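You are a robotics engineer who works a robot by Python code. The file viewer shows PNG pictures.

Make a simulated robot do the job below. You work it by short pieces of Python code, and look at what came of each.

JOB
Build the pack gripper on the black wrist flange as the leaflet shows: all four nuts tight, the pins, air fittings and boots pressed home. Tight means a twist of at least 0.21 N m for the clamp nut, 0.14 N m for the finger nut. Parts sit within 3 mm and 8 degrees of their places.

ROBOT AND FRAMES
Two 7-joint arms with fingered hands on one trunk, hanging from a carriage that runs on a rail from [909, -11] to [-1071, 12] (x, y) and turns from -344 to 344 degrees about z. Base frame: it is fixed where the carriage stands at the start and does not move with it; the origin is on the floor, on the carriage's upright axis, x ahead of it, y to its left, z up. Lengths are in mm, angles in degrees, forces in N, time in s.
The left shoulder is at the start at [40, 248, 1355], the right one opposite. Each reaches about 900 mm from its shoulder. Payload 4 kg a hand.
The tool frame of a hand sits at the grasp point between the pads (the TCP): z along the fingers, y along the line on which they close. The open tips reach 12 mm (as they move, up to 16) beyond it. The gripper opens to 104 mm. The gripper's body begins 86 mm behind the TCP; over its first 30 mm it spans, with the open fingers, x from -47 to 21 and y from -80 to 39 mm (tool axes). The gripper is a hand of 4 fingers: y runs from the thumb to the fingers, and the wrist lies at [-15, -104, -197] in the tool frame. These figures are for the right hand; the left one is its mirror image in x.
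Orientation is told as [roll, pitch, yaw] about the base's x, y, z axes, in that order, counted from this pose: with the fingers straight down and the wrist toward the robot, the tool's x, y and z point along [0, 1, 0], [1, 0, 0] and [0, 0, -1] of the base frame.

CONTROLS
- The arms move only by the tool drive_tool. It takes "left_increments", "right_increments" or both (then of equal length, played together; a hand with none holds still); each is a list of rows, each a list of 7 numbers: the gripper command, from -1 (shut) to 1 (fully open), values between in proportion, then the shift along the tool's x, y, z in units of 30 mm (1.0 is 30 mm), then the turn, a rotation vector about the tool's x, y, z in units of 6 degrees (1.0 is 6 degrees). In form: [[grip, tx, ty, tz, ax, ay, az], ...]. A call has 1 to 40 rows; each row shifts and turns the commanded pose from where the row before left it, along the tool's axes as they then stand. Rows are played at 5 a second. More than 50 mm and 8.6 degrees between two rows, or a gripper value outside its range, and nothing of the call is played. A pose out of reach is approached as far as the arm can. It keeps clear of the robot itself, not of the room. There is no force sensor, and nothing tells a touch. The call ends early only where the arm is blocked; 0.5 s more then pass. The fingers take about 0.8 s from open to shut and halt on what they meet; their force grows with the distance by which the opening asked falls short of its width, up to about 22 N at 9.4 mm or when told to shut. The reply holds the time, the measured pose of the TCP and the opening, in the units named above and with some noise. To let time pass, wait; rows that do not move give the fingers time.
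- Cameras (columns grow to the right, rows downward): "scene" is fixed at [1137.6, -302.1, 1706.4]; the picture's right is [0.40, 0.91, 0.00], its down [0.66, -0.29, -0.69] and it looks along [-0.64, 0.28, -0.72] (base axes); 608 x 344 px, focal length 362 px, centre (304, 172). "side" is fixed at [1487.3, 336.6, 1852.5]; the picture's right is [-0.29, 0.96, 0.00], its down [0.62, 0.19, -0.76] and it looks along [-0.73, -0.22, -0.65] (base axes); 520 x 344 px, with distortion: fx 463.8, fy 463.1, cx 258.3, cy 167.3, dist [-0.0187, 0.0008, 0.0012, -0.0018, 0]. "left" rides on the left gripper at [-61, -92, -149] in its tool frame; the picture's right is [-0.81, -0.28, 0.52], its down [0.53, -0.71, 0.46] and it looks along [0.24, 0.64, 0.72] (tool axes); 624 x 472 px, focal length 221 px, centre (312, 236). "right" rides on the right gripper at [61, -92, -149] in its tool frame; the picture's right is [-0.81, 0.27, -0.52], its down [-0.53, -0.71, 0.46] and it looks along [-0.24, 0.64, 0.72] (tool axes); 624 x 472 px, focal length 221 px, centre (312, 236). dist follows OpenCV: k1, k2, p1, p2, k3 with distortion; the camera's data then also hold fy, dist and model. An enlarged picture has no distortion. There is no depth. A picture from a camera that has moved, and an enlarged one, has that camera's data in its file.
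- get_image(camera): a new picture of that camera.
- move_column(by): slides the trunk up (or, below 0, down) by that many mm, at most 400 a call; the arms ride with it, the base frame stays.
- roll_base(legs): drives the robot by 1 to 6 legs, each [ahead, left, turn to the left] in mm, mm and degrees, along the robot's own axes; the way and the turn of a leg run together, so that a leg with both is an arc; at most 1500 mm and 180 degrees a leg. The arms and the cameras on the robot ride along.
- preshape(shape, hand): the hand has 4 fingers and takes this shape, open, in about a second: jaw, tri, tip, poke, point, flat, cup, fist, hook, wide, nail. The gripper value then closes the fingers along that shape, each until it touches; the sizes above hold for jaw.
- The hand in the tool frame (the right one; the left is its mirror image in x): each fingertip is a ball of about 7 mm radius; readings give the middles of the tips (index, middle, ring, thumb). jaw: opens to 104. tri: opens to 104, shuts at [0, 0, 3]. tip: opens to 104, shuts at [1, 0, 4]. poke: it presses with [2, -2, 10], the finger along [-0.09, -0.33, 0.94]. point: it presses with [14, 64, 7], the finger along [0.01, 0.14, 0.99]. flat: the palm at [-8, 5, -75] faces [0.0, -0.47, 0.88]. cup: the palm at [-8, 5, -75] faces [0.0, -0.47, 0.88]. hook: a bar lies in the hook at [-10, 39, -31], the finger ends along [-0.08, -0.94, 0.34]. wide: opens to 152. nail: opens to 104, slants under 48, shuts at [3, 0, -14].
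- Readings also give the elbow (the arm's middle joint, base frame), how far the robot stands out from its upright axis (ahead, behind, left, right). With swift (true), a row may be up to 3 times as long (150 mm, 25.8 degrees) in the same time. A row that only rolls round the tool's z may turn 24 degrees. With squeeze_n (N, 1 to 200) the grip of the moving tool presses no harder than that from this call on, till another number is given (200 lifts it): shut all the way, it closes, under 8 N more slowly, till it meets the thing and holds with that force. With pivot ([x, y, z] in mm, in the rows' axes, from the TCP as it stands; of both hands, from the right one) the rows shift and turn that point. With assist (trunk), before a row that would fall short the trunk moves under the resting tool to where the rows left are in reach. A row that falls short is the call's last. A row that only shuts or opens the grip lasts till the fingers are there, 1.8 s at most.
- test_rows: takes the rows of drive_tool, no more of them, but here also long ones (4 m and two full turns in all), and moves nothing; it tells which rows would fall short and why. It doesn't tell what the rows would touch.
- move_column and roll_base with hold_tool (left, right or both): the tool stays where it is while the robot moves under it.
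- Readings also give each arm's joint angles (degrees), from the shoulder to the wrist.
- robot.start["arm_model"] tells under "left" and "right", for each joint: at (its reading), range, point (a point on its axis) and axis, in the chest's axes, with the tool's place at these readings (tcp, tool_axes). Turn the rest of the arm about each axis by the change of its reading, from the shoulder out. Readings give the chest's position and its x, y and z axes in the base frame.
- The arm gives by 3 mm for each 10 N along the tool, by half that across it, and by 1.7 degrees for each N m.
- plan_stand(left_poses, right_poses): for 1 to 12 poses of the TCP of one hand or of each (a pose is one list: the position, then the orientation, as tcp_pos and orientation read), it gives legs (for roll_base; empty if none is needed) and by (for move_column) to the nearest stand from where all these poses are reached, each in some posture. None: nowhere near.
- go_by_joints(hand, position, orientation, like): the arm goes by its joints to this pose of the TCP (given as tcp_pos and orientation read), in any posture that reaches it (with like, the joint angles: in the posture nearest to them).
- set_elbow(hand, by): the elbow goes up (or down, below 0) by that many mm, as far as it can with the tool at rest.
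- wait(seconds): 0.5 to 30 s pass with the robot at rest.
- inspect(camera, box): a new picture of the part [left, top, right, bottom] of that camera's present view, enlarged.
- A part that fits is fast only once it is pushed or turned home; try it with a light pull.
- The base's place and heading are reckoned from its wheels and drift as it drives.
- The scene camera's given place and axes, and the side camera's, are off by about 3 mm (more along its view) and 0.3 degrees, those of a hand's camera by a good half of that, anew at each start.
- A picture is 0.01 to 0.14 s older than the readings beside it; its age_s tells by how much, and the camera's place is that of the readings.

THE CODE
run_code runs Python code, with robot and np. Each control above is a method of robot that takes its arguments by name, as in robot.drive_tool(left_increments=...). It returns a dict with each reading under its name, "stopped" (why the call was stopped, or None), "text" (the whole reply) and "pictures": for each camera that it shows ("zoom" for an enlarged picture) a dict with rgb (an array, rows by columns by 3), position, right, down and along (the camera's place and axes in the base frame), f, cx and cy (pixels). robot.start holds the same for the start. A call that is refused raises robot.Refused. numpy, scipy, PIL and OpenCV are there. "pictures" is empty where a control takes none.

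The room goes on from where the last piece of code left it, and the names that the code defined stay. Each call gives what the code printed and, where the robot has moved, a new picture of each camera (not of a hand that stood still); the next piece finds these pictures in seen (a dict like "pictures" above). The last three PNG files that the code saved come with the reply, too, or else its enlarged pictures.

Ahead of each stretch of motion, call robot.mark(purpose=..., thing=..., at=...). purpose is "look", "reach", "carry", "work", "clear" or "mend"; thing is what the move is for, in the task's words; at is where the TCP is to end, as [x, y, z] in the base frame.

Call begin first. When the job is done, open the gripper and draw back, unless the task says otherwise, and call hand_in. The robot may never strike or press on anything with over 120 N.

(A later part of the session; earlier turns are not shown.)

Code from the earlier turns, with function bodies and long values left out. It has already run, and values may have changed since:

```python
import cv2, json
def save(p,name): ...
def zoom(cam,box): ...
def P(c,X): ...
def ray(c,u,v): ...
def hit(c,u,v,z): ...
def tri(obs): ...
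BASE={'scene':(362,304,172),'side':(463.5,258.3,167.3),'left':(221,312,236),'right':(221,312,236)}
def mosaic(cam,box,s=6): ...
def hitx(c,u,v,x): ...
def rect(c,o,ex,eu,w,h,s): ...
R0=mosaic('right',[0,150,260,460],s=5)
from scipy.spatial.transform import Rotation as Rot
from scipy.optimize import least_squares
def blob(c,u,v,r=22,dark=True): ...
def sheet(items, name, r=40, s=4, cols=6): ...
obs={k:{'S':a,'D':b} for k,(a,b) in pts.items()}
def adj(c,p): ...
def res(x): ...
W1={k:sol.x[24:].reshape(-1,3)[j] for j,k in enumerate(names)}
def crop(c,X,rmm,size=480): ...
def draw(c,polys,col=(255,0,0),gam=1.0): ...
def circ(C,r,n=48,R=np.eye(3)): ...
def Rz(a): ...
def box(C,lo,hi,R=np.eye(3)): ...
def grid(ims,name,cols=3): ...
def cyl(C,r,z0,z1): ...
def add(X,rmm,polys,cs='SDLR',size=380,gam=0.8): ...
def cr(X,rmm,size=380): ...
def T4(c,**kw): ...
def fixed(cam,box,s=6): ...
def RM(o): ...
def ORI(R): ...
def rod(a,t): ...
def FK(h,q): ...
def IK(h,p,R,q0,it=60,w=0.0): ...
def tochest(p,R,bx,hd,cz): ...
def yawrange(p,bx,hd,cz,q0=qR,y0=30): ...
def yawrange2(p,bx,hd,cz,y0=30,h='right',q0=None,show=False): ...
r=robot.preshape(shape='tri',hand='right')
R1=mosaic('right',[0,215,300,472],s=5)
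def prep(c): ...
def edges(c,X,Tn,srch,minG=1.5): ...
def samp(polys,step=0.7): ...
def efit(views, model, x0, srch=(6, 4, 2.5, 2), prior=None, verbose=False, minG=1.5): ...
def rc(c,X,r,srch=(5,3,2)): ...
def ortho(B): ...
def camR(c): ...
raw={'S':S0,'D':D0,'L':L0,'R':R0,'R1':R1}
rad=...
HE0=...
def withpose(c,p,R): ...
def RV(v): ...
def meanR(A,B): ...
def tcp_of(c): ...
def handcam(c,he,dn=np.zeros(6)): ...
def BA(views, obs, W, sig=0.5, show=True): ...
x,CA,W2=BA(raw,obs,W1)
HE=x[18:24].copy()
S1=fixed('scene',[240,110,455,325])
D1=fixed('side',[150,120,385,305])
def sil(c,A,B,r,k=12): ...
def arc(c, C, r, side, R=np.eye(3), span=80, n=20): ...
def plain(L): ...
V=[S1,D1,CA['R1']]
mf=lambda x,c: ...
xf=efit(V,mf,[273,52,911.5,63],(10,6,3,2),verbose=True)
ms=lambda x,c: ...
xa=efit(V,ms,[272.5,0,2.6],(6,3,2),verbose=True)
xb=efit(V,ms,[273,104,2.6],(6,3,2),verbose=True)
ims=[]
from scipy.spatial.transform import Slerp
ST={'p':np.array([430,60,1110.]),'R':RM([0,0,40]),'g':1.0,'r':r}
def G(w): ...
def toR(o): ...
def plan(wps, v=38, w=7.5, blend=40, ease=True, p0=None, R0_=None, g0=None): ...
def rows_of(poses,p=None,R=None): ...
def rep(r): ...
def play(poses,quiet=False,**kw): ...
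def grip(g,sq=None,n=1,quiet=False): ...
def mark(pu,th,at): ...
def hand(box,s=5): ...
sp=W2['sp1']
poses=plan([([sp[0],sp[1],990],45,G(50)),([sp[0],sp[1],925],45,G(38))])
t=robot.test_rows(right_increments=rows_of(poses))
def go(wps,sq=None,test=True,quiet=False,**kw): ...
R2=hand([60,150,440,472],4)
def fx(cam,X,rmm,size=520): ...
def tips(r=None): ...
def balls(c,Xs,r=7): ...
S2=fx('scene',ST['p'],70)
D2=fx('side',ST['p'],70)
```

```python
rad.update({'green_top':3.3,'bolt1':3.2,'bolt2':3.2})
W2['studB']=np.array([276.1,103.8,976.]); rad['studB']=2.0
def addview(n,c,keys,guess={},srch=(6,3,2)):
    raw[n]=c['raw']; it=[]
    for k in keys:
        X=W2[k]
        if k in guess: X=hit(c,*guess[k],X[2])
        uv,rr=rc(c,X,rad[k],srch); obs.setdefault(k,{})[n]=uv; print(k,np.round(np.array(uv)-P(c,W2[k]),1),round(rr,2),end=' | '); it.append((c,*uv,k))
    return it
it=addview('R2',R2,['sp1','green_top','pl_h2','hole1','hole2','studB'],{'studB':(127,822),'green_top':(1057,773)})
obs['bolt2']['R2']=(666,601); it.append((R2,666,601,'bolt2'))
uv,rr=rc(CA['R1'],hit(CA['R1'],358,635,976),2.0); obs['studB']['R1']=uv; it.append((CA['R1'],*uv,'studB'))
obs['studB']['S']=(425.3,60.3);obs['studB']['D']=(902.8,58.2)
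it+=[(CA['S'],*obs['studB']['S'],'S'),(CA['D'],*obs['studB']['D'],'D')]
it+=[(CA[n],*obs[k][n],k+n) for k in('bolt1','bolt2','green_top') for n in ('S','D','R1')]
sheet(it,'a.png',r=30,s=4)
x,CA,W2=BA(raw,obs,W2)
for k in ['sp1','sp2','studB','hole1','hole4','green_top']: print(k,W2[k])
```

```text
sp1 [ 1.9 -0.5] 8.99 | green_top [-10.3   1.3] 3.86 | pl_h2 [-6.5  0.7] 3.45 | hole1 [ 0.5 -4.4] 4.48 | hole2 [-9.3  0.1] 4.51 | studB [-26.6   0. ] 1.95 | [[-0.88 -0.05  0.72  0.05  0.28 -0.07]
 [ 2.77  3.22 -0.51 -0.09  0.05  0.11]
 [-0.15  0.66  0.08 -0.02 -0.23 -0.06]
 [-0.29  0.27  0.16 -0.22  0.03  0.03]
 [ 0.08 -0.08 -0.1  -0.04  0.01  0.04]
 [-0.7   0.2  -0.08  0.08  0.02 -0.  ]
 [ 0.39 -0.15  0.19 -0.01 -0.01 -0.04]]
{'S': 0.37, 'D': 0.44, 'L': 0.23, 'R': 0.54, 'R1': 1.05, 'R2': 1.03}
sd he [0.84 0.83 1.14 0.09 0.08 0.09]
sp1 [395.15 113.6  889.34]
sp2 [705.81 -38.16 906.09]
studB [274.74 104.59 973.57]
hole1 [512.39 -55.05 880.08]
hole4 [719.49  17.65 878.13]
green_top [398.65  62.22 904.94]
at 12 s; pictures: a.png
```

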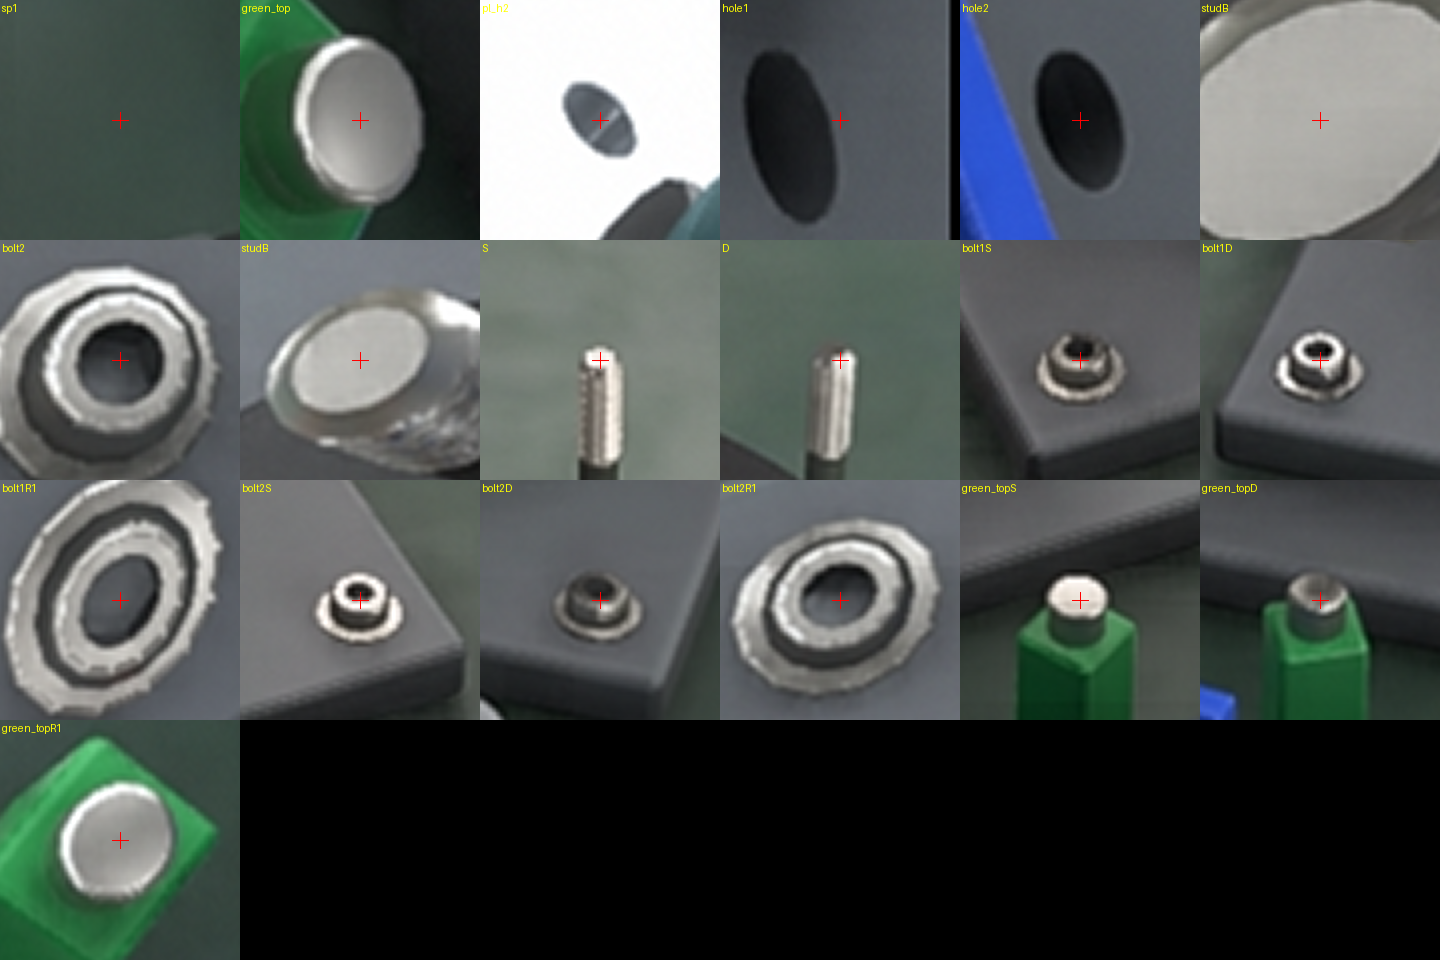

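```python
obs['sp1'].pop('R2')
uv,rr=rc(R2,hit(R2,1479,1044,879),4.5); obs['hole1']['R2']=uv
obs['bolt1']['S']=(264.3,334.8);obs['bolt1']['D']=(643.3,230.3);obs['bolt2']['S']=(506.5,261.5);obs['bolt2']['D']=(898.6,282.0)
obs['studB']['S']=(425.6,59.7);obs['studB']['D']=(901.9,57.3)
obs['green_top']['S']=(449.1,315.6);obs['green_top']['D']=(761.5,278.6)
obs['green_top']['R2']=(1058.7,773.2);obs['green_top']['R1']=(1088.9,580.6)
x,CA,W2=BA(raw,obs,W2)
for k in obs:
    e={n:np.round(P(CA[n],W2[k])-uv,1).tolist() for n,uv in obs[k].items()}
    if max(np.abs(v).max() for v in e.values())>0.8: print(k,e)
for k in ['sp1','sp2','studB','hole1','hole4','green_top']: print(k,W2[k])
CORR={'scene':x[0:6].copy(),'side':x[6:12].copy()};HE=x[18:24].copy()
S2=fixed('scene',[240,110,455,325]); D2=fixed('side',[150,120,385,305])
H=W2['sp1'][2]
X0=hit(CA['R2'],815,343,H);print(X0)
mc=lambda x,c:[circ(x[:3],9)]
print(efit([CA['R2'],D2],mc,X0,verbose=True))
save(S2,'a.png');save(D2,'b.png')
```

```text
[[-0.35 -0.36  0.58  0.07  0.3  -0.07]
 [ 3.39  2.63  0.05 -0.05  0.05  0.08]
 [-0.17  1.04 -0.18 -0.02 -0.21 -0.06]
 [-0.08  0.5   0.06 -0.15  0.   -0.01]
 [ 0.09 -0.1  -0.11 -0.03 -0.01  0.  ]
 [-0.61  0.18 -0.19  0.15  0.06 -0.02]
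 [ 0.31 -0.12  0.35 -0.06 -0.04  0.02]]
{'S': 0.28, 'D': 0.39, 'L': 0.22, 'R': 0.23, 'R1': 0.3, 'R2': 0.18}
sd he [0.83 0.84 1.14 0.09 0.08 0.08]
bolt2 {'S': [0.2, -0.0], 'D': [-0.3, 0.0], 'R1': [-0.2, -1.0], 'R2': [0.1, 0.5]}
nutK2 {'S': [0.0, 0.1], 'D': [1.1, 0.3], 'L': [0.7, -0.3], 'R': [0.1, -0.2]}
tray1 {'S': [-1.1, -0.2], 'D': [-1.7, -0.5], 'R': [-0.0, -0.2], 'R1': [-0.5, -0.4]}
tray2 {'S': [0.5, 0.1], 'D': [-0.7, -1.2], 'L': [-0.2, 0.8], 'R': [0.4, 0.1]}
b_s1 {'S': [0.1, 0.0], 'D': [-1.2, -0.2], 'L': [-0.2, 0.3]}
b_s2 {'S': [-1.3, 0.5], 'D': [0.1, 0.0], 'L': [-0.0, -0.1], 'R': [-0.3, -0.3]}
studB {'R2': [-0.0, -0.1], 'R1': [-0.1, -0.0], 'S': [0.1, 1.0], 'D': [-0.4, -0.6]}
sp1 [393.86 114.5  887.67]
sp2 [705.79 -37.97 905.52]
studB [274.6  104.72 973.8 ]
hole1 [511.34 -55.11 877.53]
hole4 [719.47  17.88 877.54]
green_top [398.32  62.35 905.58]
[389.44 173.12 887.67]
n 61 med 0.25
[389.69 173.17 887.23]
at 12 s; pictures: a.png, b.png
```

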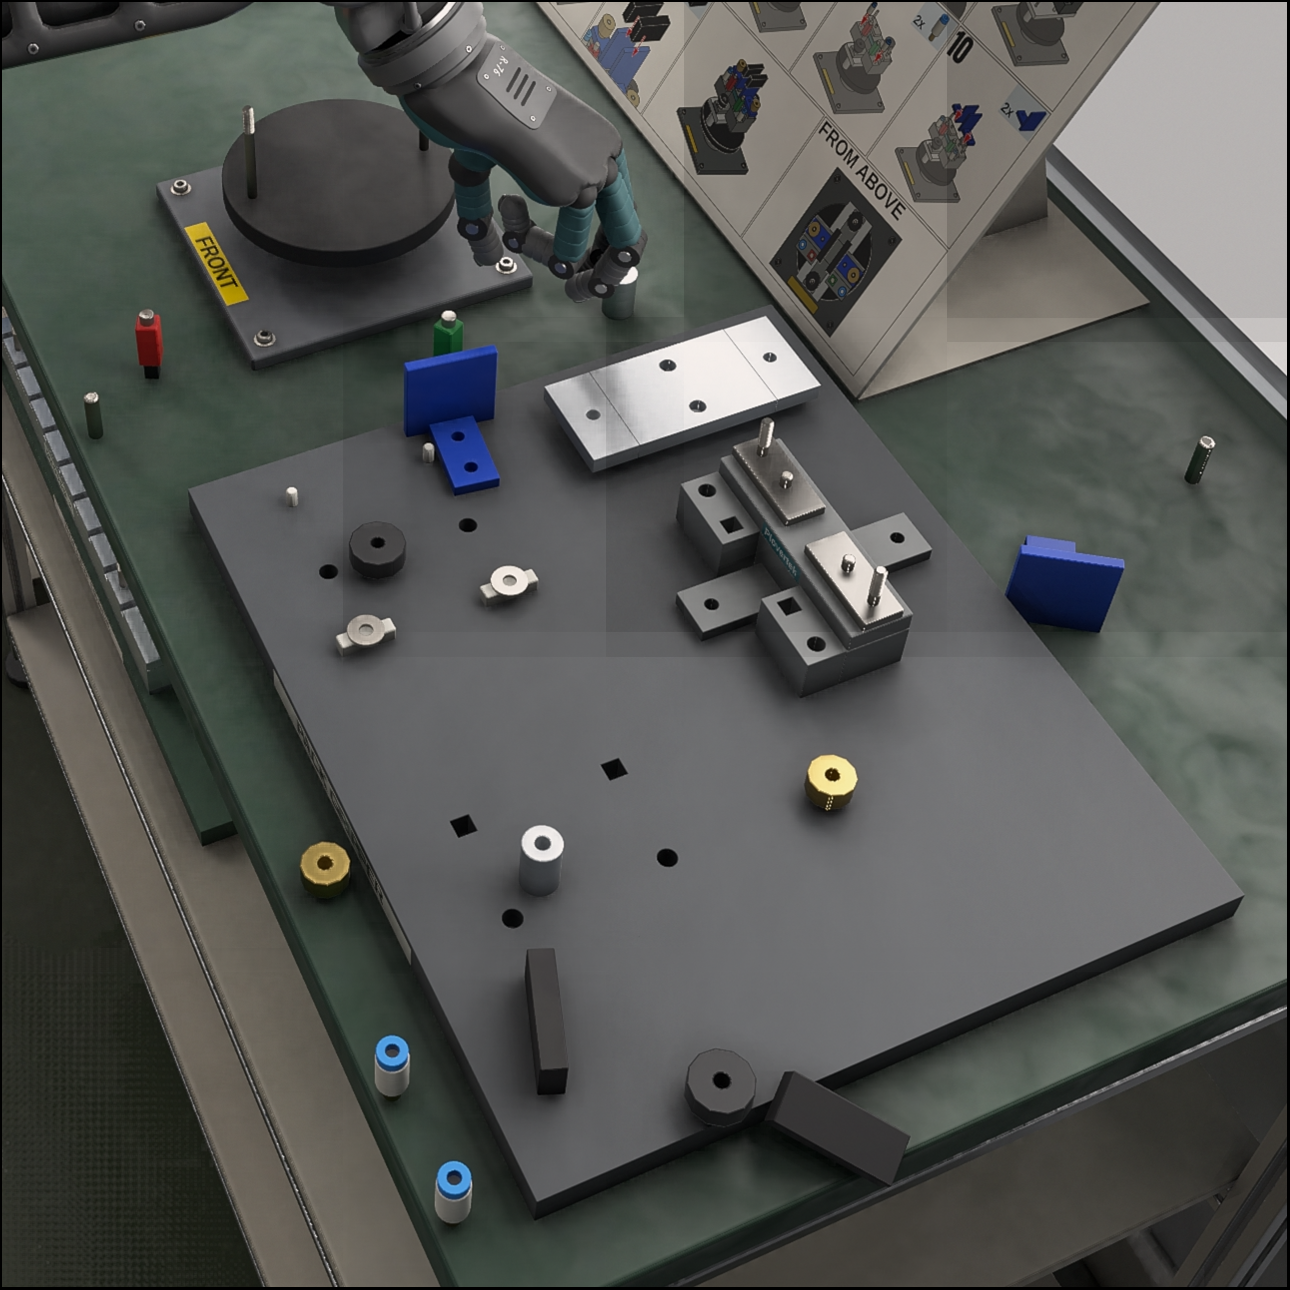

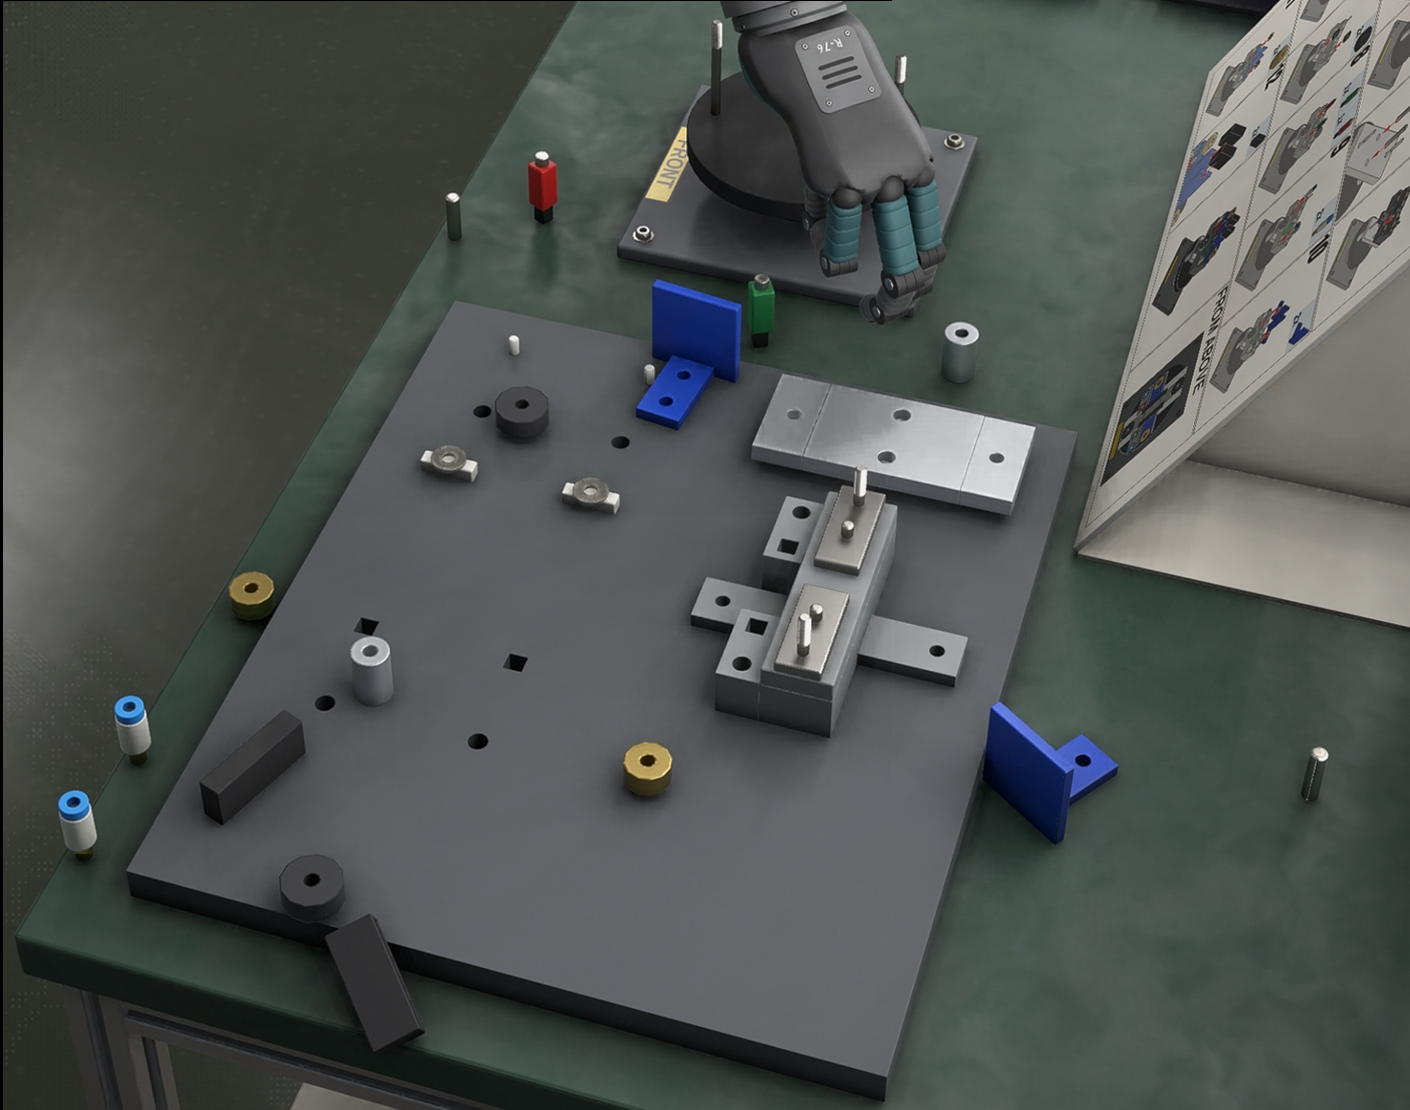

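```python
sp=np.array([389.6,173.2]); T=859.5;TR=877.5
mark('reach','first spacer',[sp[0],sp[1],883])
go([([sp[0],sp[1],916],45),([sp[0],sp[1],883],45)],v=25,blend=12)
def boxof(c0,X,rmm):
    # pixel box in the plain right picture around X
    r=ST['r']; c=withpose(dict(f=221,cx=312,cy=236),np.array(r['right_tcp_pos'])+RM(r['right_orientation'])@HE0[0],RM(r['right_orientation'])@HE0[1])
    u=P(c,X); rp=1.25*rmm*221/((np.asarray(X)-c['position'])@c['along'])+3
    return [int(max(0,u[0]-rp)),int(max(0,u[1]-rp)),int(min(624,u[0]+rp)),int(min(472,u[1]+rp))]
def three(X,rmm):
    return [hand(boxof(None,X,rmm),6),fx('scene',X,rmm),fx('side',X,rmm)]
def show(V,X,rmm,model=lambda c:[],name='a.png',size=520,gam=0.7,tp=False):
    grid([draw(crop(c,X,rmm,size),plain(model(c))+([(b,(0,255,0)) for b in balls(c,tips())] if tp else []),gam=gam) for c in V],name,3)
X=np.array([sp[0],sp[1],880]);V=three(X,40);show(V,X,40,lambda c:cyl(sp,9,T,887.4),tp=True)
```

```text
t 13.1 tcp [390.2, 174.5, 883.3] [0.3, 0.1, 44.8] err [0.6 1.3 0.3] w 37.8 | q [37.9, 6.2, -81.2, 90.3, 15.6, -61.1, 40.5] elbow [245.6, -251.3, 1102.4]
   tips [[8.5, 26.1, 4.8], [-8.9, 25.9, 4.3], [-24.7, -7.3, -55.4], [-0.1, -27.5, 3.3]] chest [0.1, -0.4, 1354.6] stopped: None
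at 13 s; pictures: scene, right, side, a.png
```

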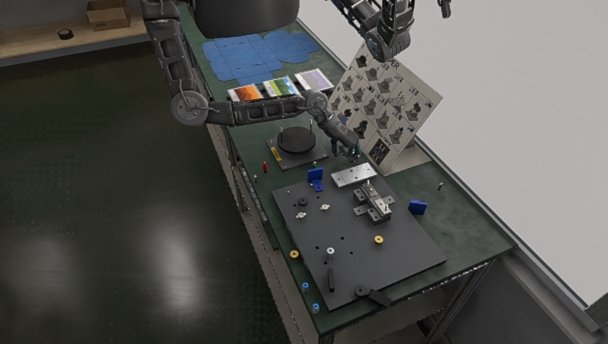

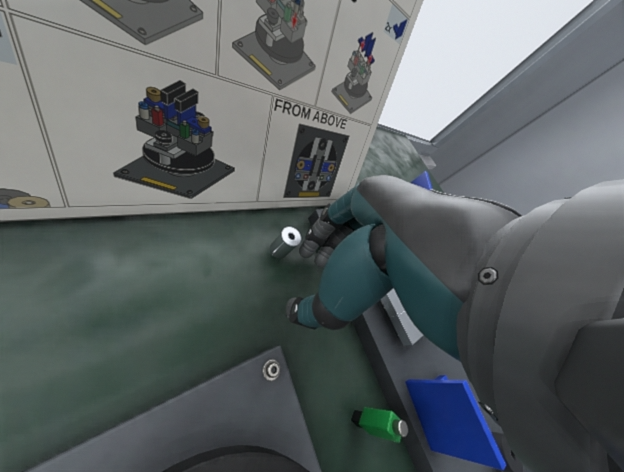

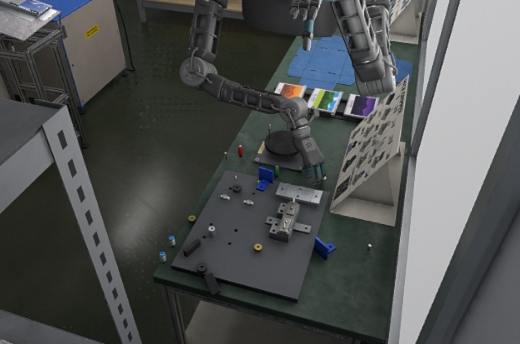

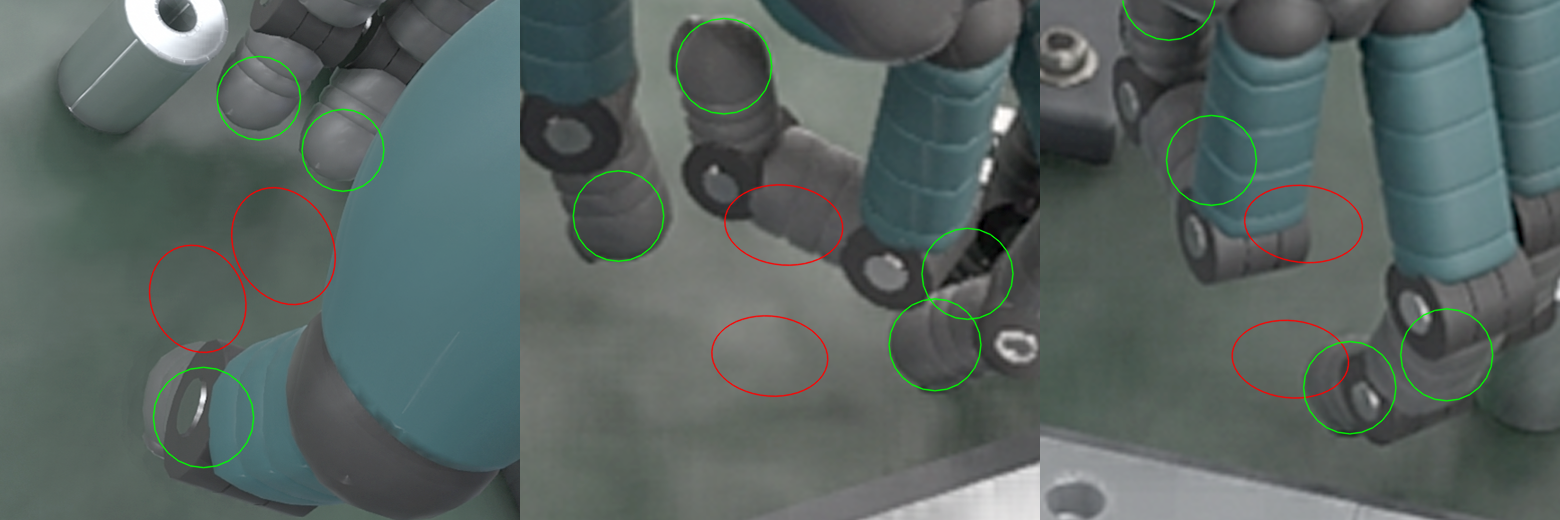

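```python
def findsp():
    c=hand([230,190,340,300],6); g=c['rgb'].astype(int).min(2)>200
    n,lab,st,cen=cv2.connectedComponentsWithStats(g.astype(np.uint8)); i=1+np.argmax(st[1:,4])
    X0=hit(c,*cen[i],887.4); xx=efit([c],lambda x,c:[circ([x[0],x[1],887.4],9)],X0[:2],(10,6,3,2),verbose=True); return xx,c
a,c1=findsp();print(a)
r=robot.wait(seconds=1.0);rep(r)
b,c2=findsp();print(b)
grid([draw(c1,cyl(a,9,T,887.4)),draw(c2,cyl(b,9,T,887.4))],'a.png',2)
```

```text
n 46 med 0.41
[387.4  212.89]
t 14.1 tcp [390.2, 174.6, 883.2] [0.3, 0.0, 44.8] err [0.6 1.4 0.2] w 37.8 | q [37.9, 6.2, -81.2, 90.3, 15.5, -61.0, 40.5] elbow [245.6, -251.3, 1102.4]
   tips [[8.5, 26.1, 4.8], [-8.9, 25.9, 4.3], [-24.7, -7.3, -55.4], [-0.1, -27.5, 3.3]] chest [-0.0, -0.4, 1354.6] stopped: None
n 45 med 0.35
[387.43 212.86]
at 14 s; pictures: scene, side, a.png
```

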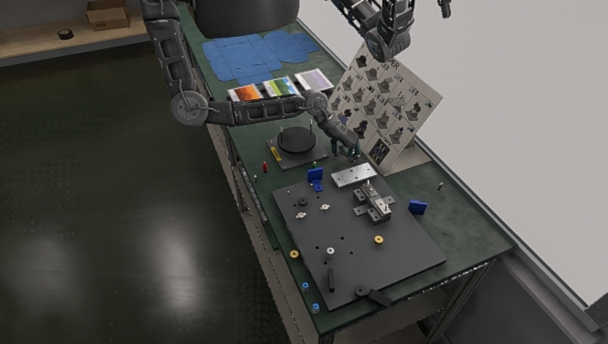

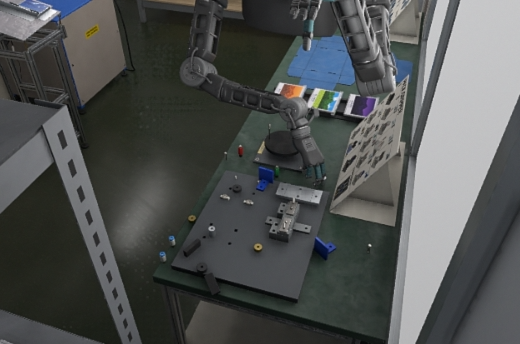

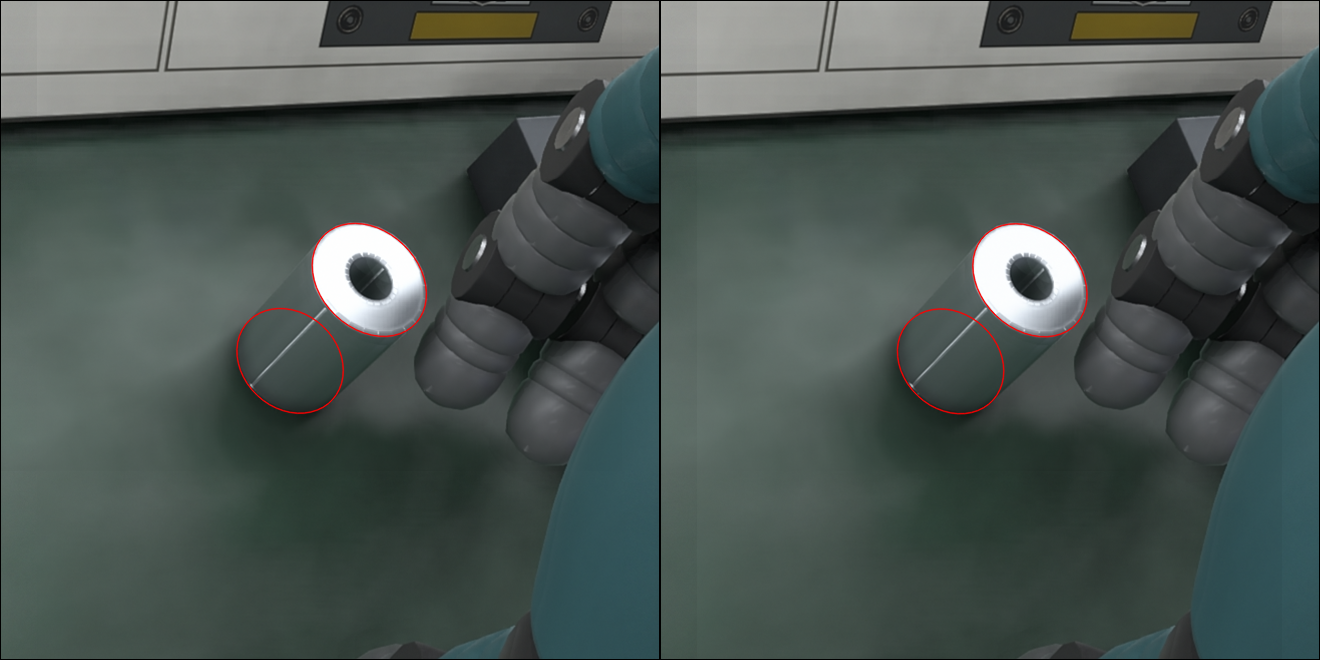

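```python
sp=np.array([387.4,212.9])
mark('reach','first spacer',[sp[0],sp[1],883])
go([([ST['p'][0],ST['p'][1],912],42),([sp[0]-0.3,sp[1]-0.8,912],35),([sp[0]-0.3,sp[1]-0.8,883],35)],v=22,blend=8)
X=np.array([sp[0],sp[1],880]);V=three(X,40);show(V,X,40,lambda c:cyl(sp,9,T,887.4),tp=True)
```

```text
t 15.7 tcp [386.7, 212.7, 881.7] [-0.2, -0.1, 35.1] err [-0.4  0.6 -1.3] w 37.8 | q [42.1, -2.0, -87.7, 82.8, 11.5, -65.1, 57.1] elbow [255.2, -205.0, 1117.6]
   tips [[8.5, 26.1, 4.8], [-8.9, 25.9, 4.3], [-24.7, -7.3, -55.4], [-0.1, -27.5, 3.3]] chest [0.1, -0.4, 1354.2] stopped: None
at 16 s; pictures: scene, right, side, a.png
```

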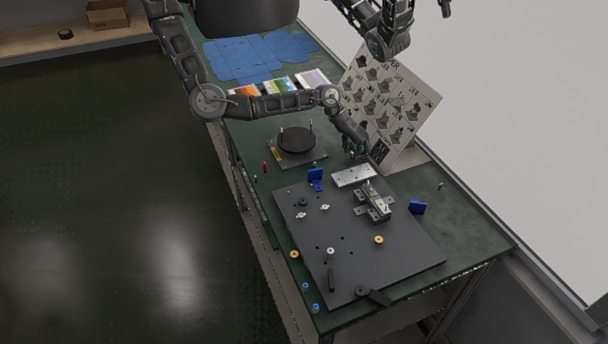

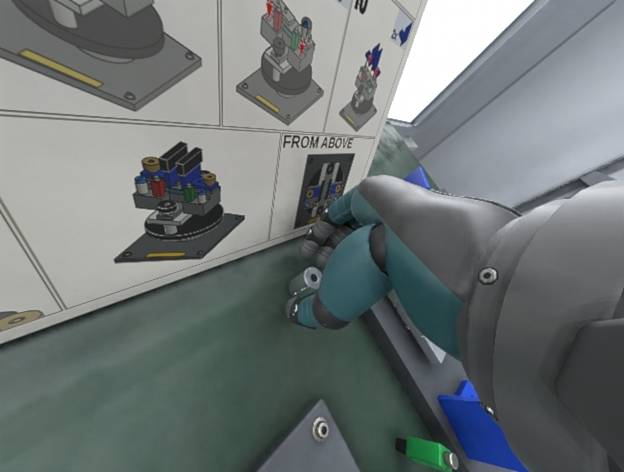

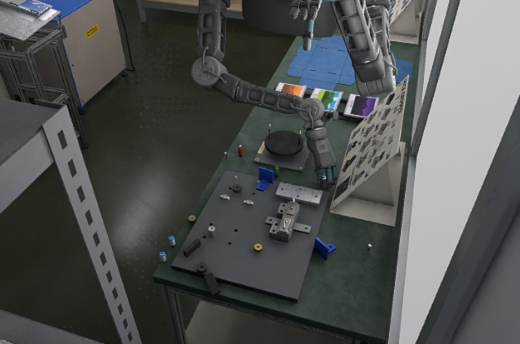

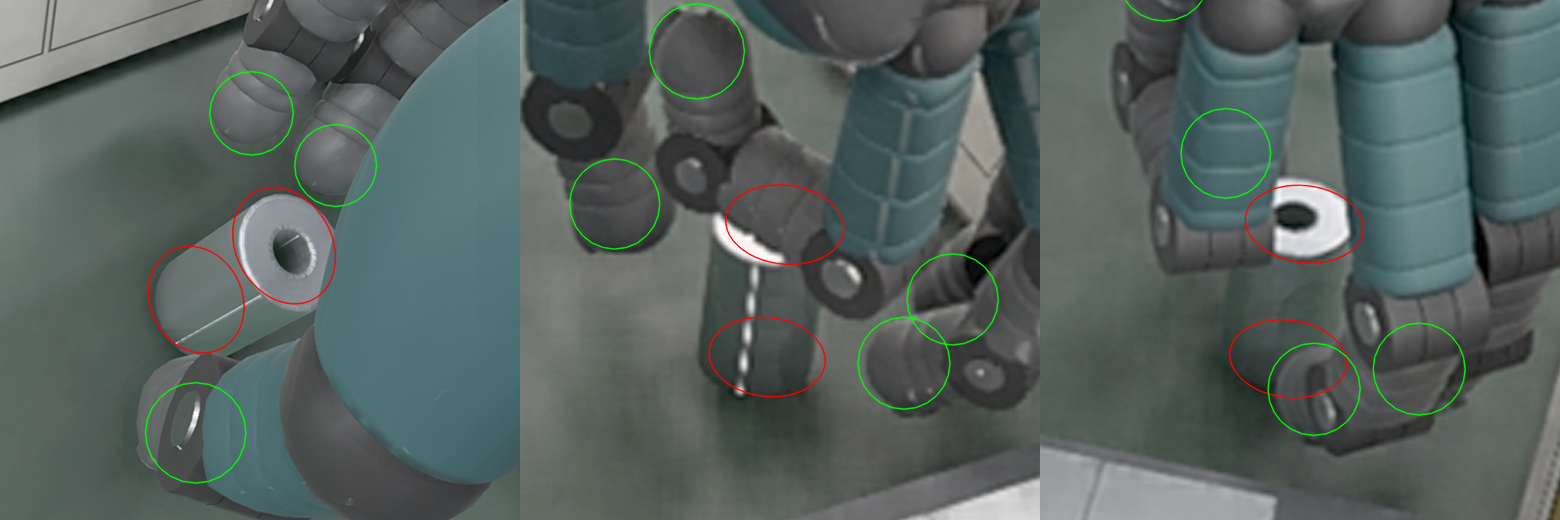

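```python
R3=hand([250,220,480,472],6)
W2['sp1b']=np.array([386.8,212,887.4]); rad['sp1b']=8.8
raw['c1']=c1['raw']; obs['sp1b']={'c1':rc(c1,[a[0],a[1],887.4],9)[0]}
it=addview('R3',R3,['sp1b'],srch=(10,5,2))
for k in ('bolt2','green_top'): it.append((R3,*P(R3,W2[k]),k))
sheet(it,'a.png',r=70,s=3)
xx=efit(V[1:],lambda x,c:sil(c,[x[0],x[1],862],[x[0],x[1],880],9)+[arc(c,[x[0],x[1],T],9,1)],sp,verbose=True);print(xx)
show(V,X,22,lambda c:cyl(xx,9,T,887.4),name='b.png')
```

```text
sp1b [7.4 0.3] 9.14 | n 75 med 0.46
[386.04 211.39]
at 16 s; pictures: b.png
```

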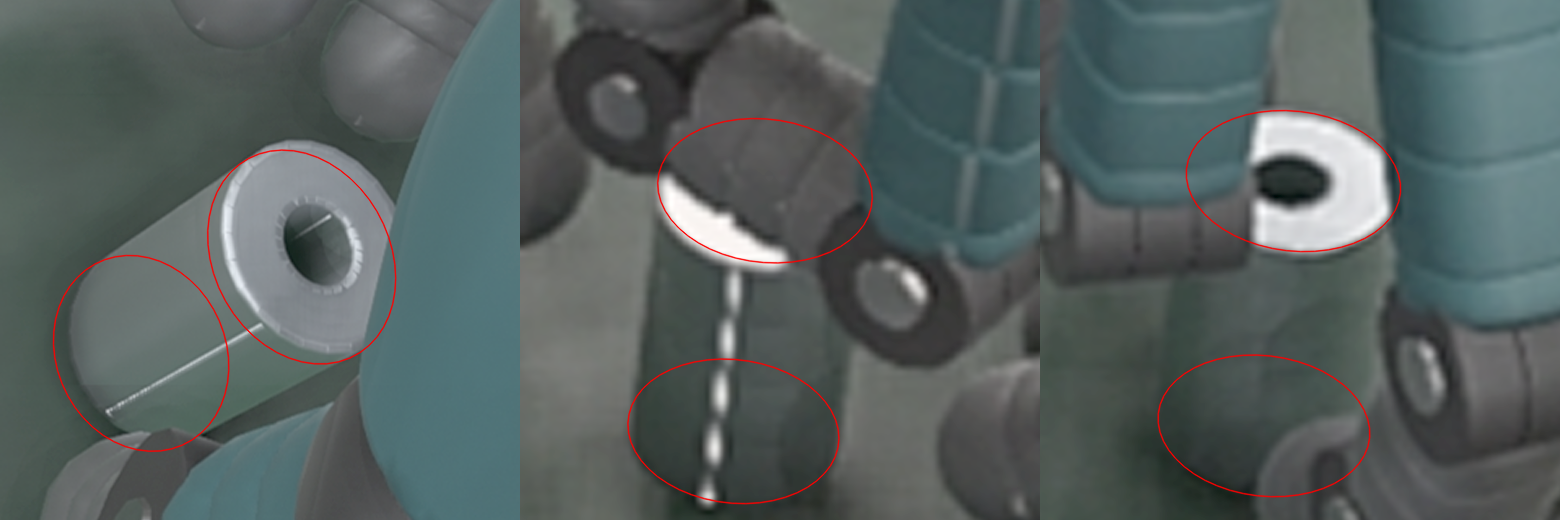

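View /workdir/runs/start0/a.png

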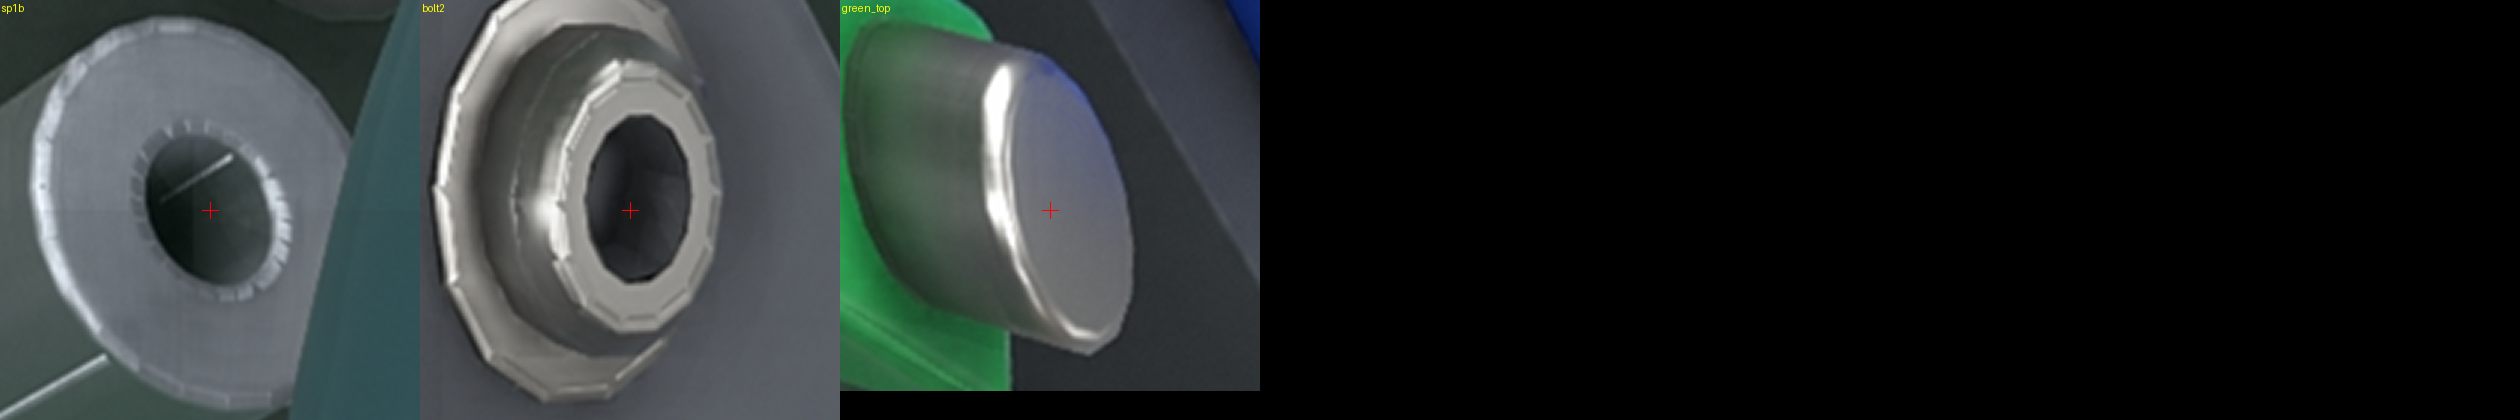

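```python
obs['bolt2']['R3']=tuple(P(R3,W2['bolt2'])+[8.5/3,-11.5/3]); obs['green_top']['R3']=tuple(P(R3,W2['green_top'])+[20/3,-13/3])
fxv={'S':V[1],'D':V[2]}
for n in 'SD': obs['sp1b'][n]=tuple(P(CA[n],[xx[0]+0.1,xx[1]+0.1,887.3]))
x,CA,W2=BA(raw,obs,W2)
CORR={'scene':x[0:6].copy(),'side':x[6:12].copy()};HE=x[18:24].copy()
for k in ['sp1b','sp2','studB','hole1','hole4','green_top']: print(k,W2[k])
mark('reach','first spacer',ST['p'])
grip(-1,sq=10)
X=ST['p']-[0,0,5];V=three(X,30);show(V,X,26,lambda c:cyl(W2['sp1b'],9,W2['sp1b'][2]-28,W2['sp1b'][2]),tp=True)
```

```text
[[-1.06 -0.81  0.47  0.12  0.27 -0.08]
 [ 2.53  1.98  0.31 -0.01  0.03  0.08]
 [-0.32  0.81 -0.05  0.02 -0.23 -0.07]
 [-0.37  0.22  0.17 -0.18  0.06 -0.  ]
 [ 0.08 -0.1  -0.15 -0.04 -0.01  0.01]
 [-0.47  0.23 -0.03  0.16  0.05 -0.01]
 [ 0.4   0.16  0.74 -0.07 -0.03  0.04]
 [ 0.1  -0.84 -0.1  -0.    0.   -0.  ]
 [-0.16  0.1  -0.13  0.02 -0.   -0.03]]
{'S': 0.28, 'D': 0.38, 'L': 0.22, 'R': 0.23, 'R1': 0.29, 'R2': 0.25, 'c1': 0.12, 'R3': 0.16}
sd he [0.79 0.79 1.13 0.09 0.07 0.08]
sp1b [386.75 211.34 888.22]
sp2 [705.64 -37.85 905.71]
studB [274.64 104.71 973.9 ]
hole1 [511.28 -54.96 877.65]
hole4 [719.32  17.99 877.79]
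green_top [398.38  62.42 905.85]
t 17.2 tcp [386.6, 212.9, 882.1] [-0.2, -0.1, 35.1] err [-0.5  0.8 -0.9] w 11.3 | q [42.1, -2.0, -87.7, 82.8, 11.5, -65.1, 57.0] elbow [255.2, -205.0, 1117.6]
   tips [[9.6, 5.8, 5.3], [-8.9, 13.4, 3.8], [-24.7, -7.3, -55.4], [-0.5, -17.4, 2.5]] chest [-0.0, -0.4, 1354.2] stopped: None
at 17 s; pictures: scene, right, side, a.png
```

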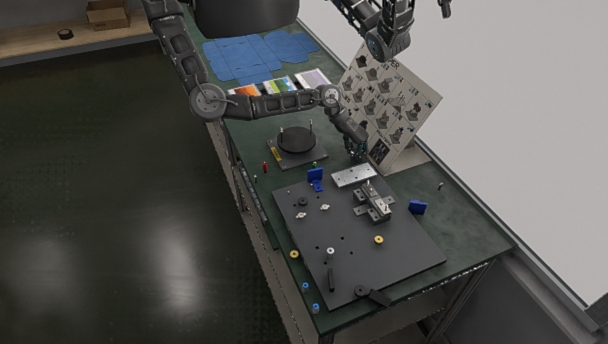

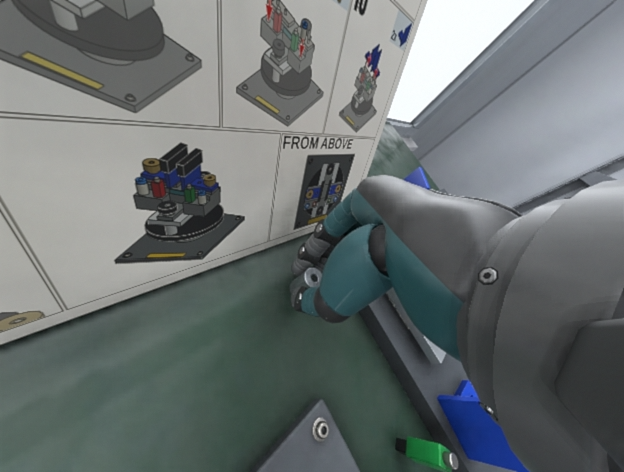

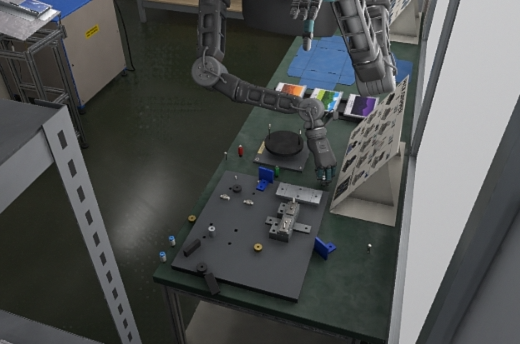

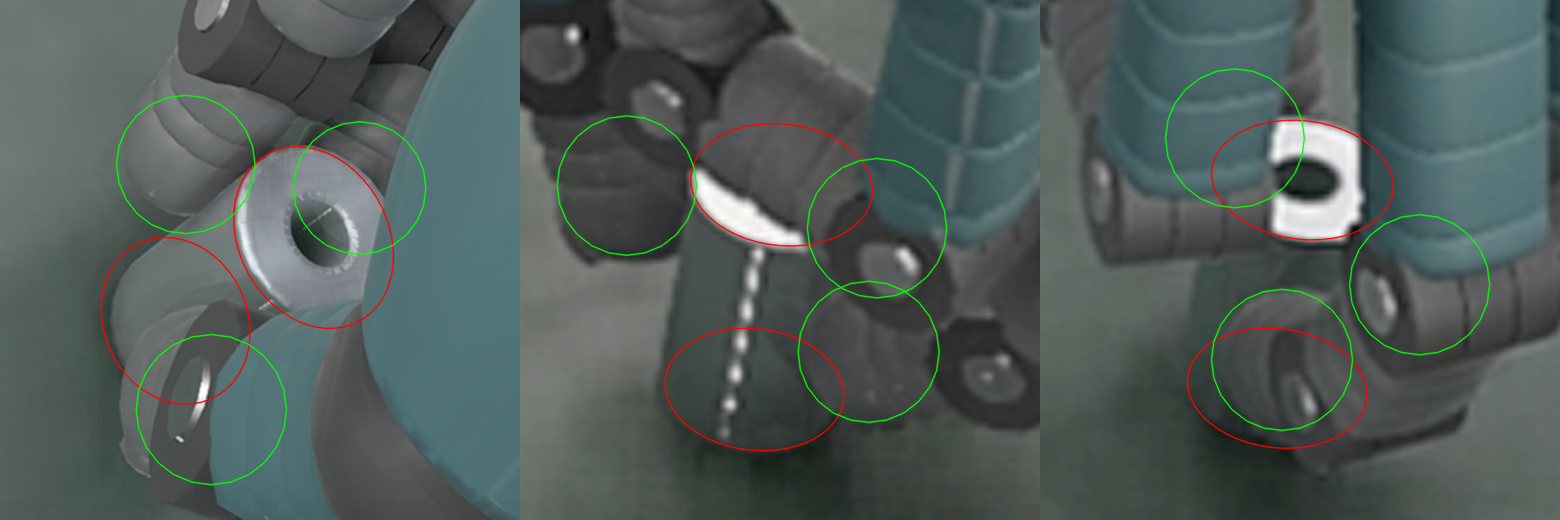

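```python
SB=np.array([274.7,104.6]);SA=np.array([273.4,0.6])
mark('carry','first spacer',[SB[0],SB[1],934])
go([([387,212,950],40),([310,135,1016],75),([SB[0]-1,SB[1]+2,1006],90)])
X=np.array([SB[0],SB[1],988]);V=three(X,40);show(V,X,32,lambda c:[circ([SB[0],SB[1],974],2)],tp=True)
R4=hand([100,200,480,472],4);save(R4,'b.png')
```

```text
t 19.7 tcp [273.6, 105.6, 1005.6] [0.2, -0.1, 90.0] err [-0.1 -1.  -0.4] w 8.3 | q [56.5, 23.6, -88.1, 121.4, 53.9, -58.8, 6.6] elbow [300.5, -348.9, 1184.1]
   tips [[8.0, 4.1, 2.9], [-9.5, 12.0, 3.9], [-24.8, -3.6, -66.4], [0.3, -13.2, 3.2]] chest [-0.0, -0.4, 1354.6] stopped: None
at 20 s; pictures: scene, right, side, a.png, b.png
```

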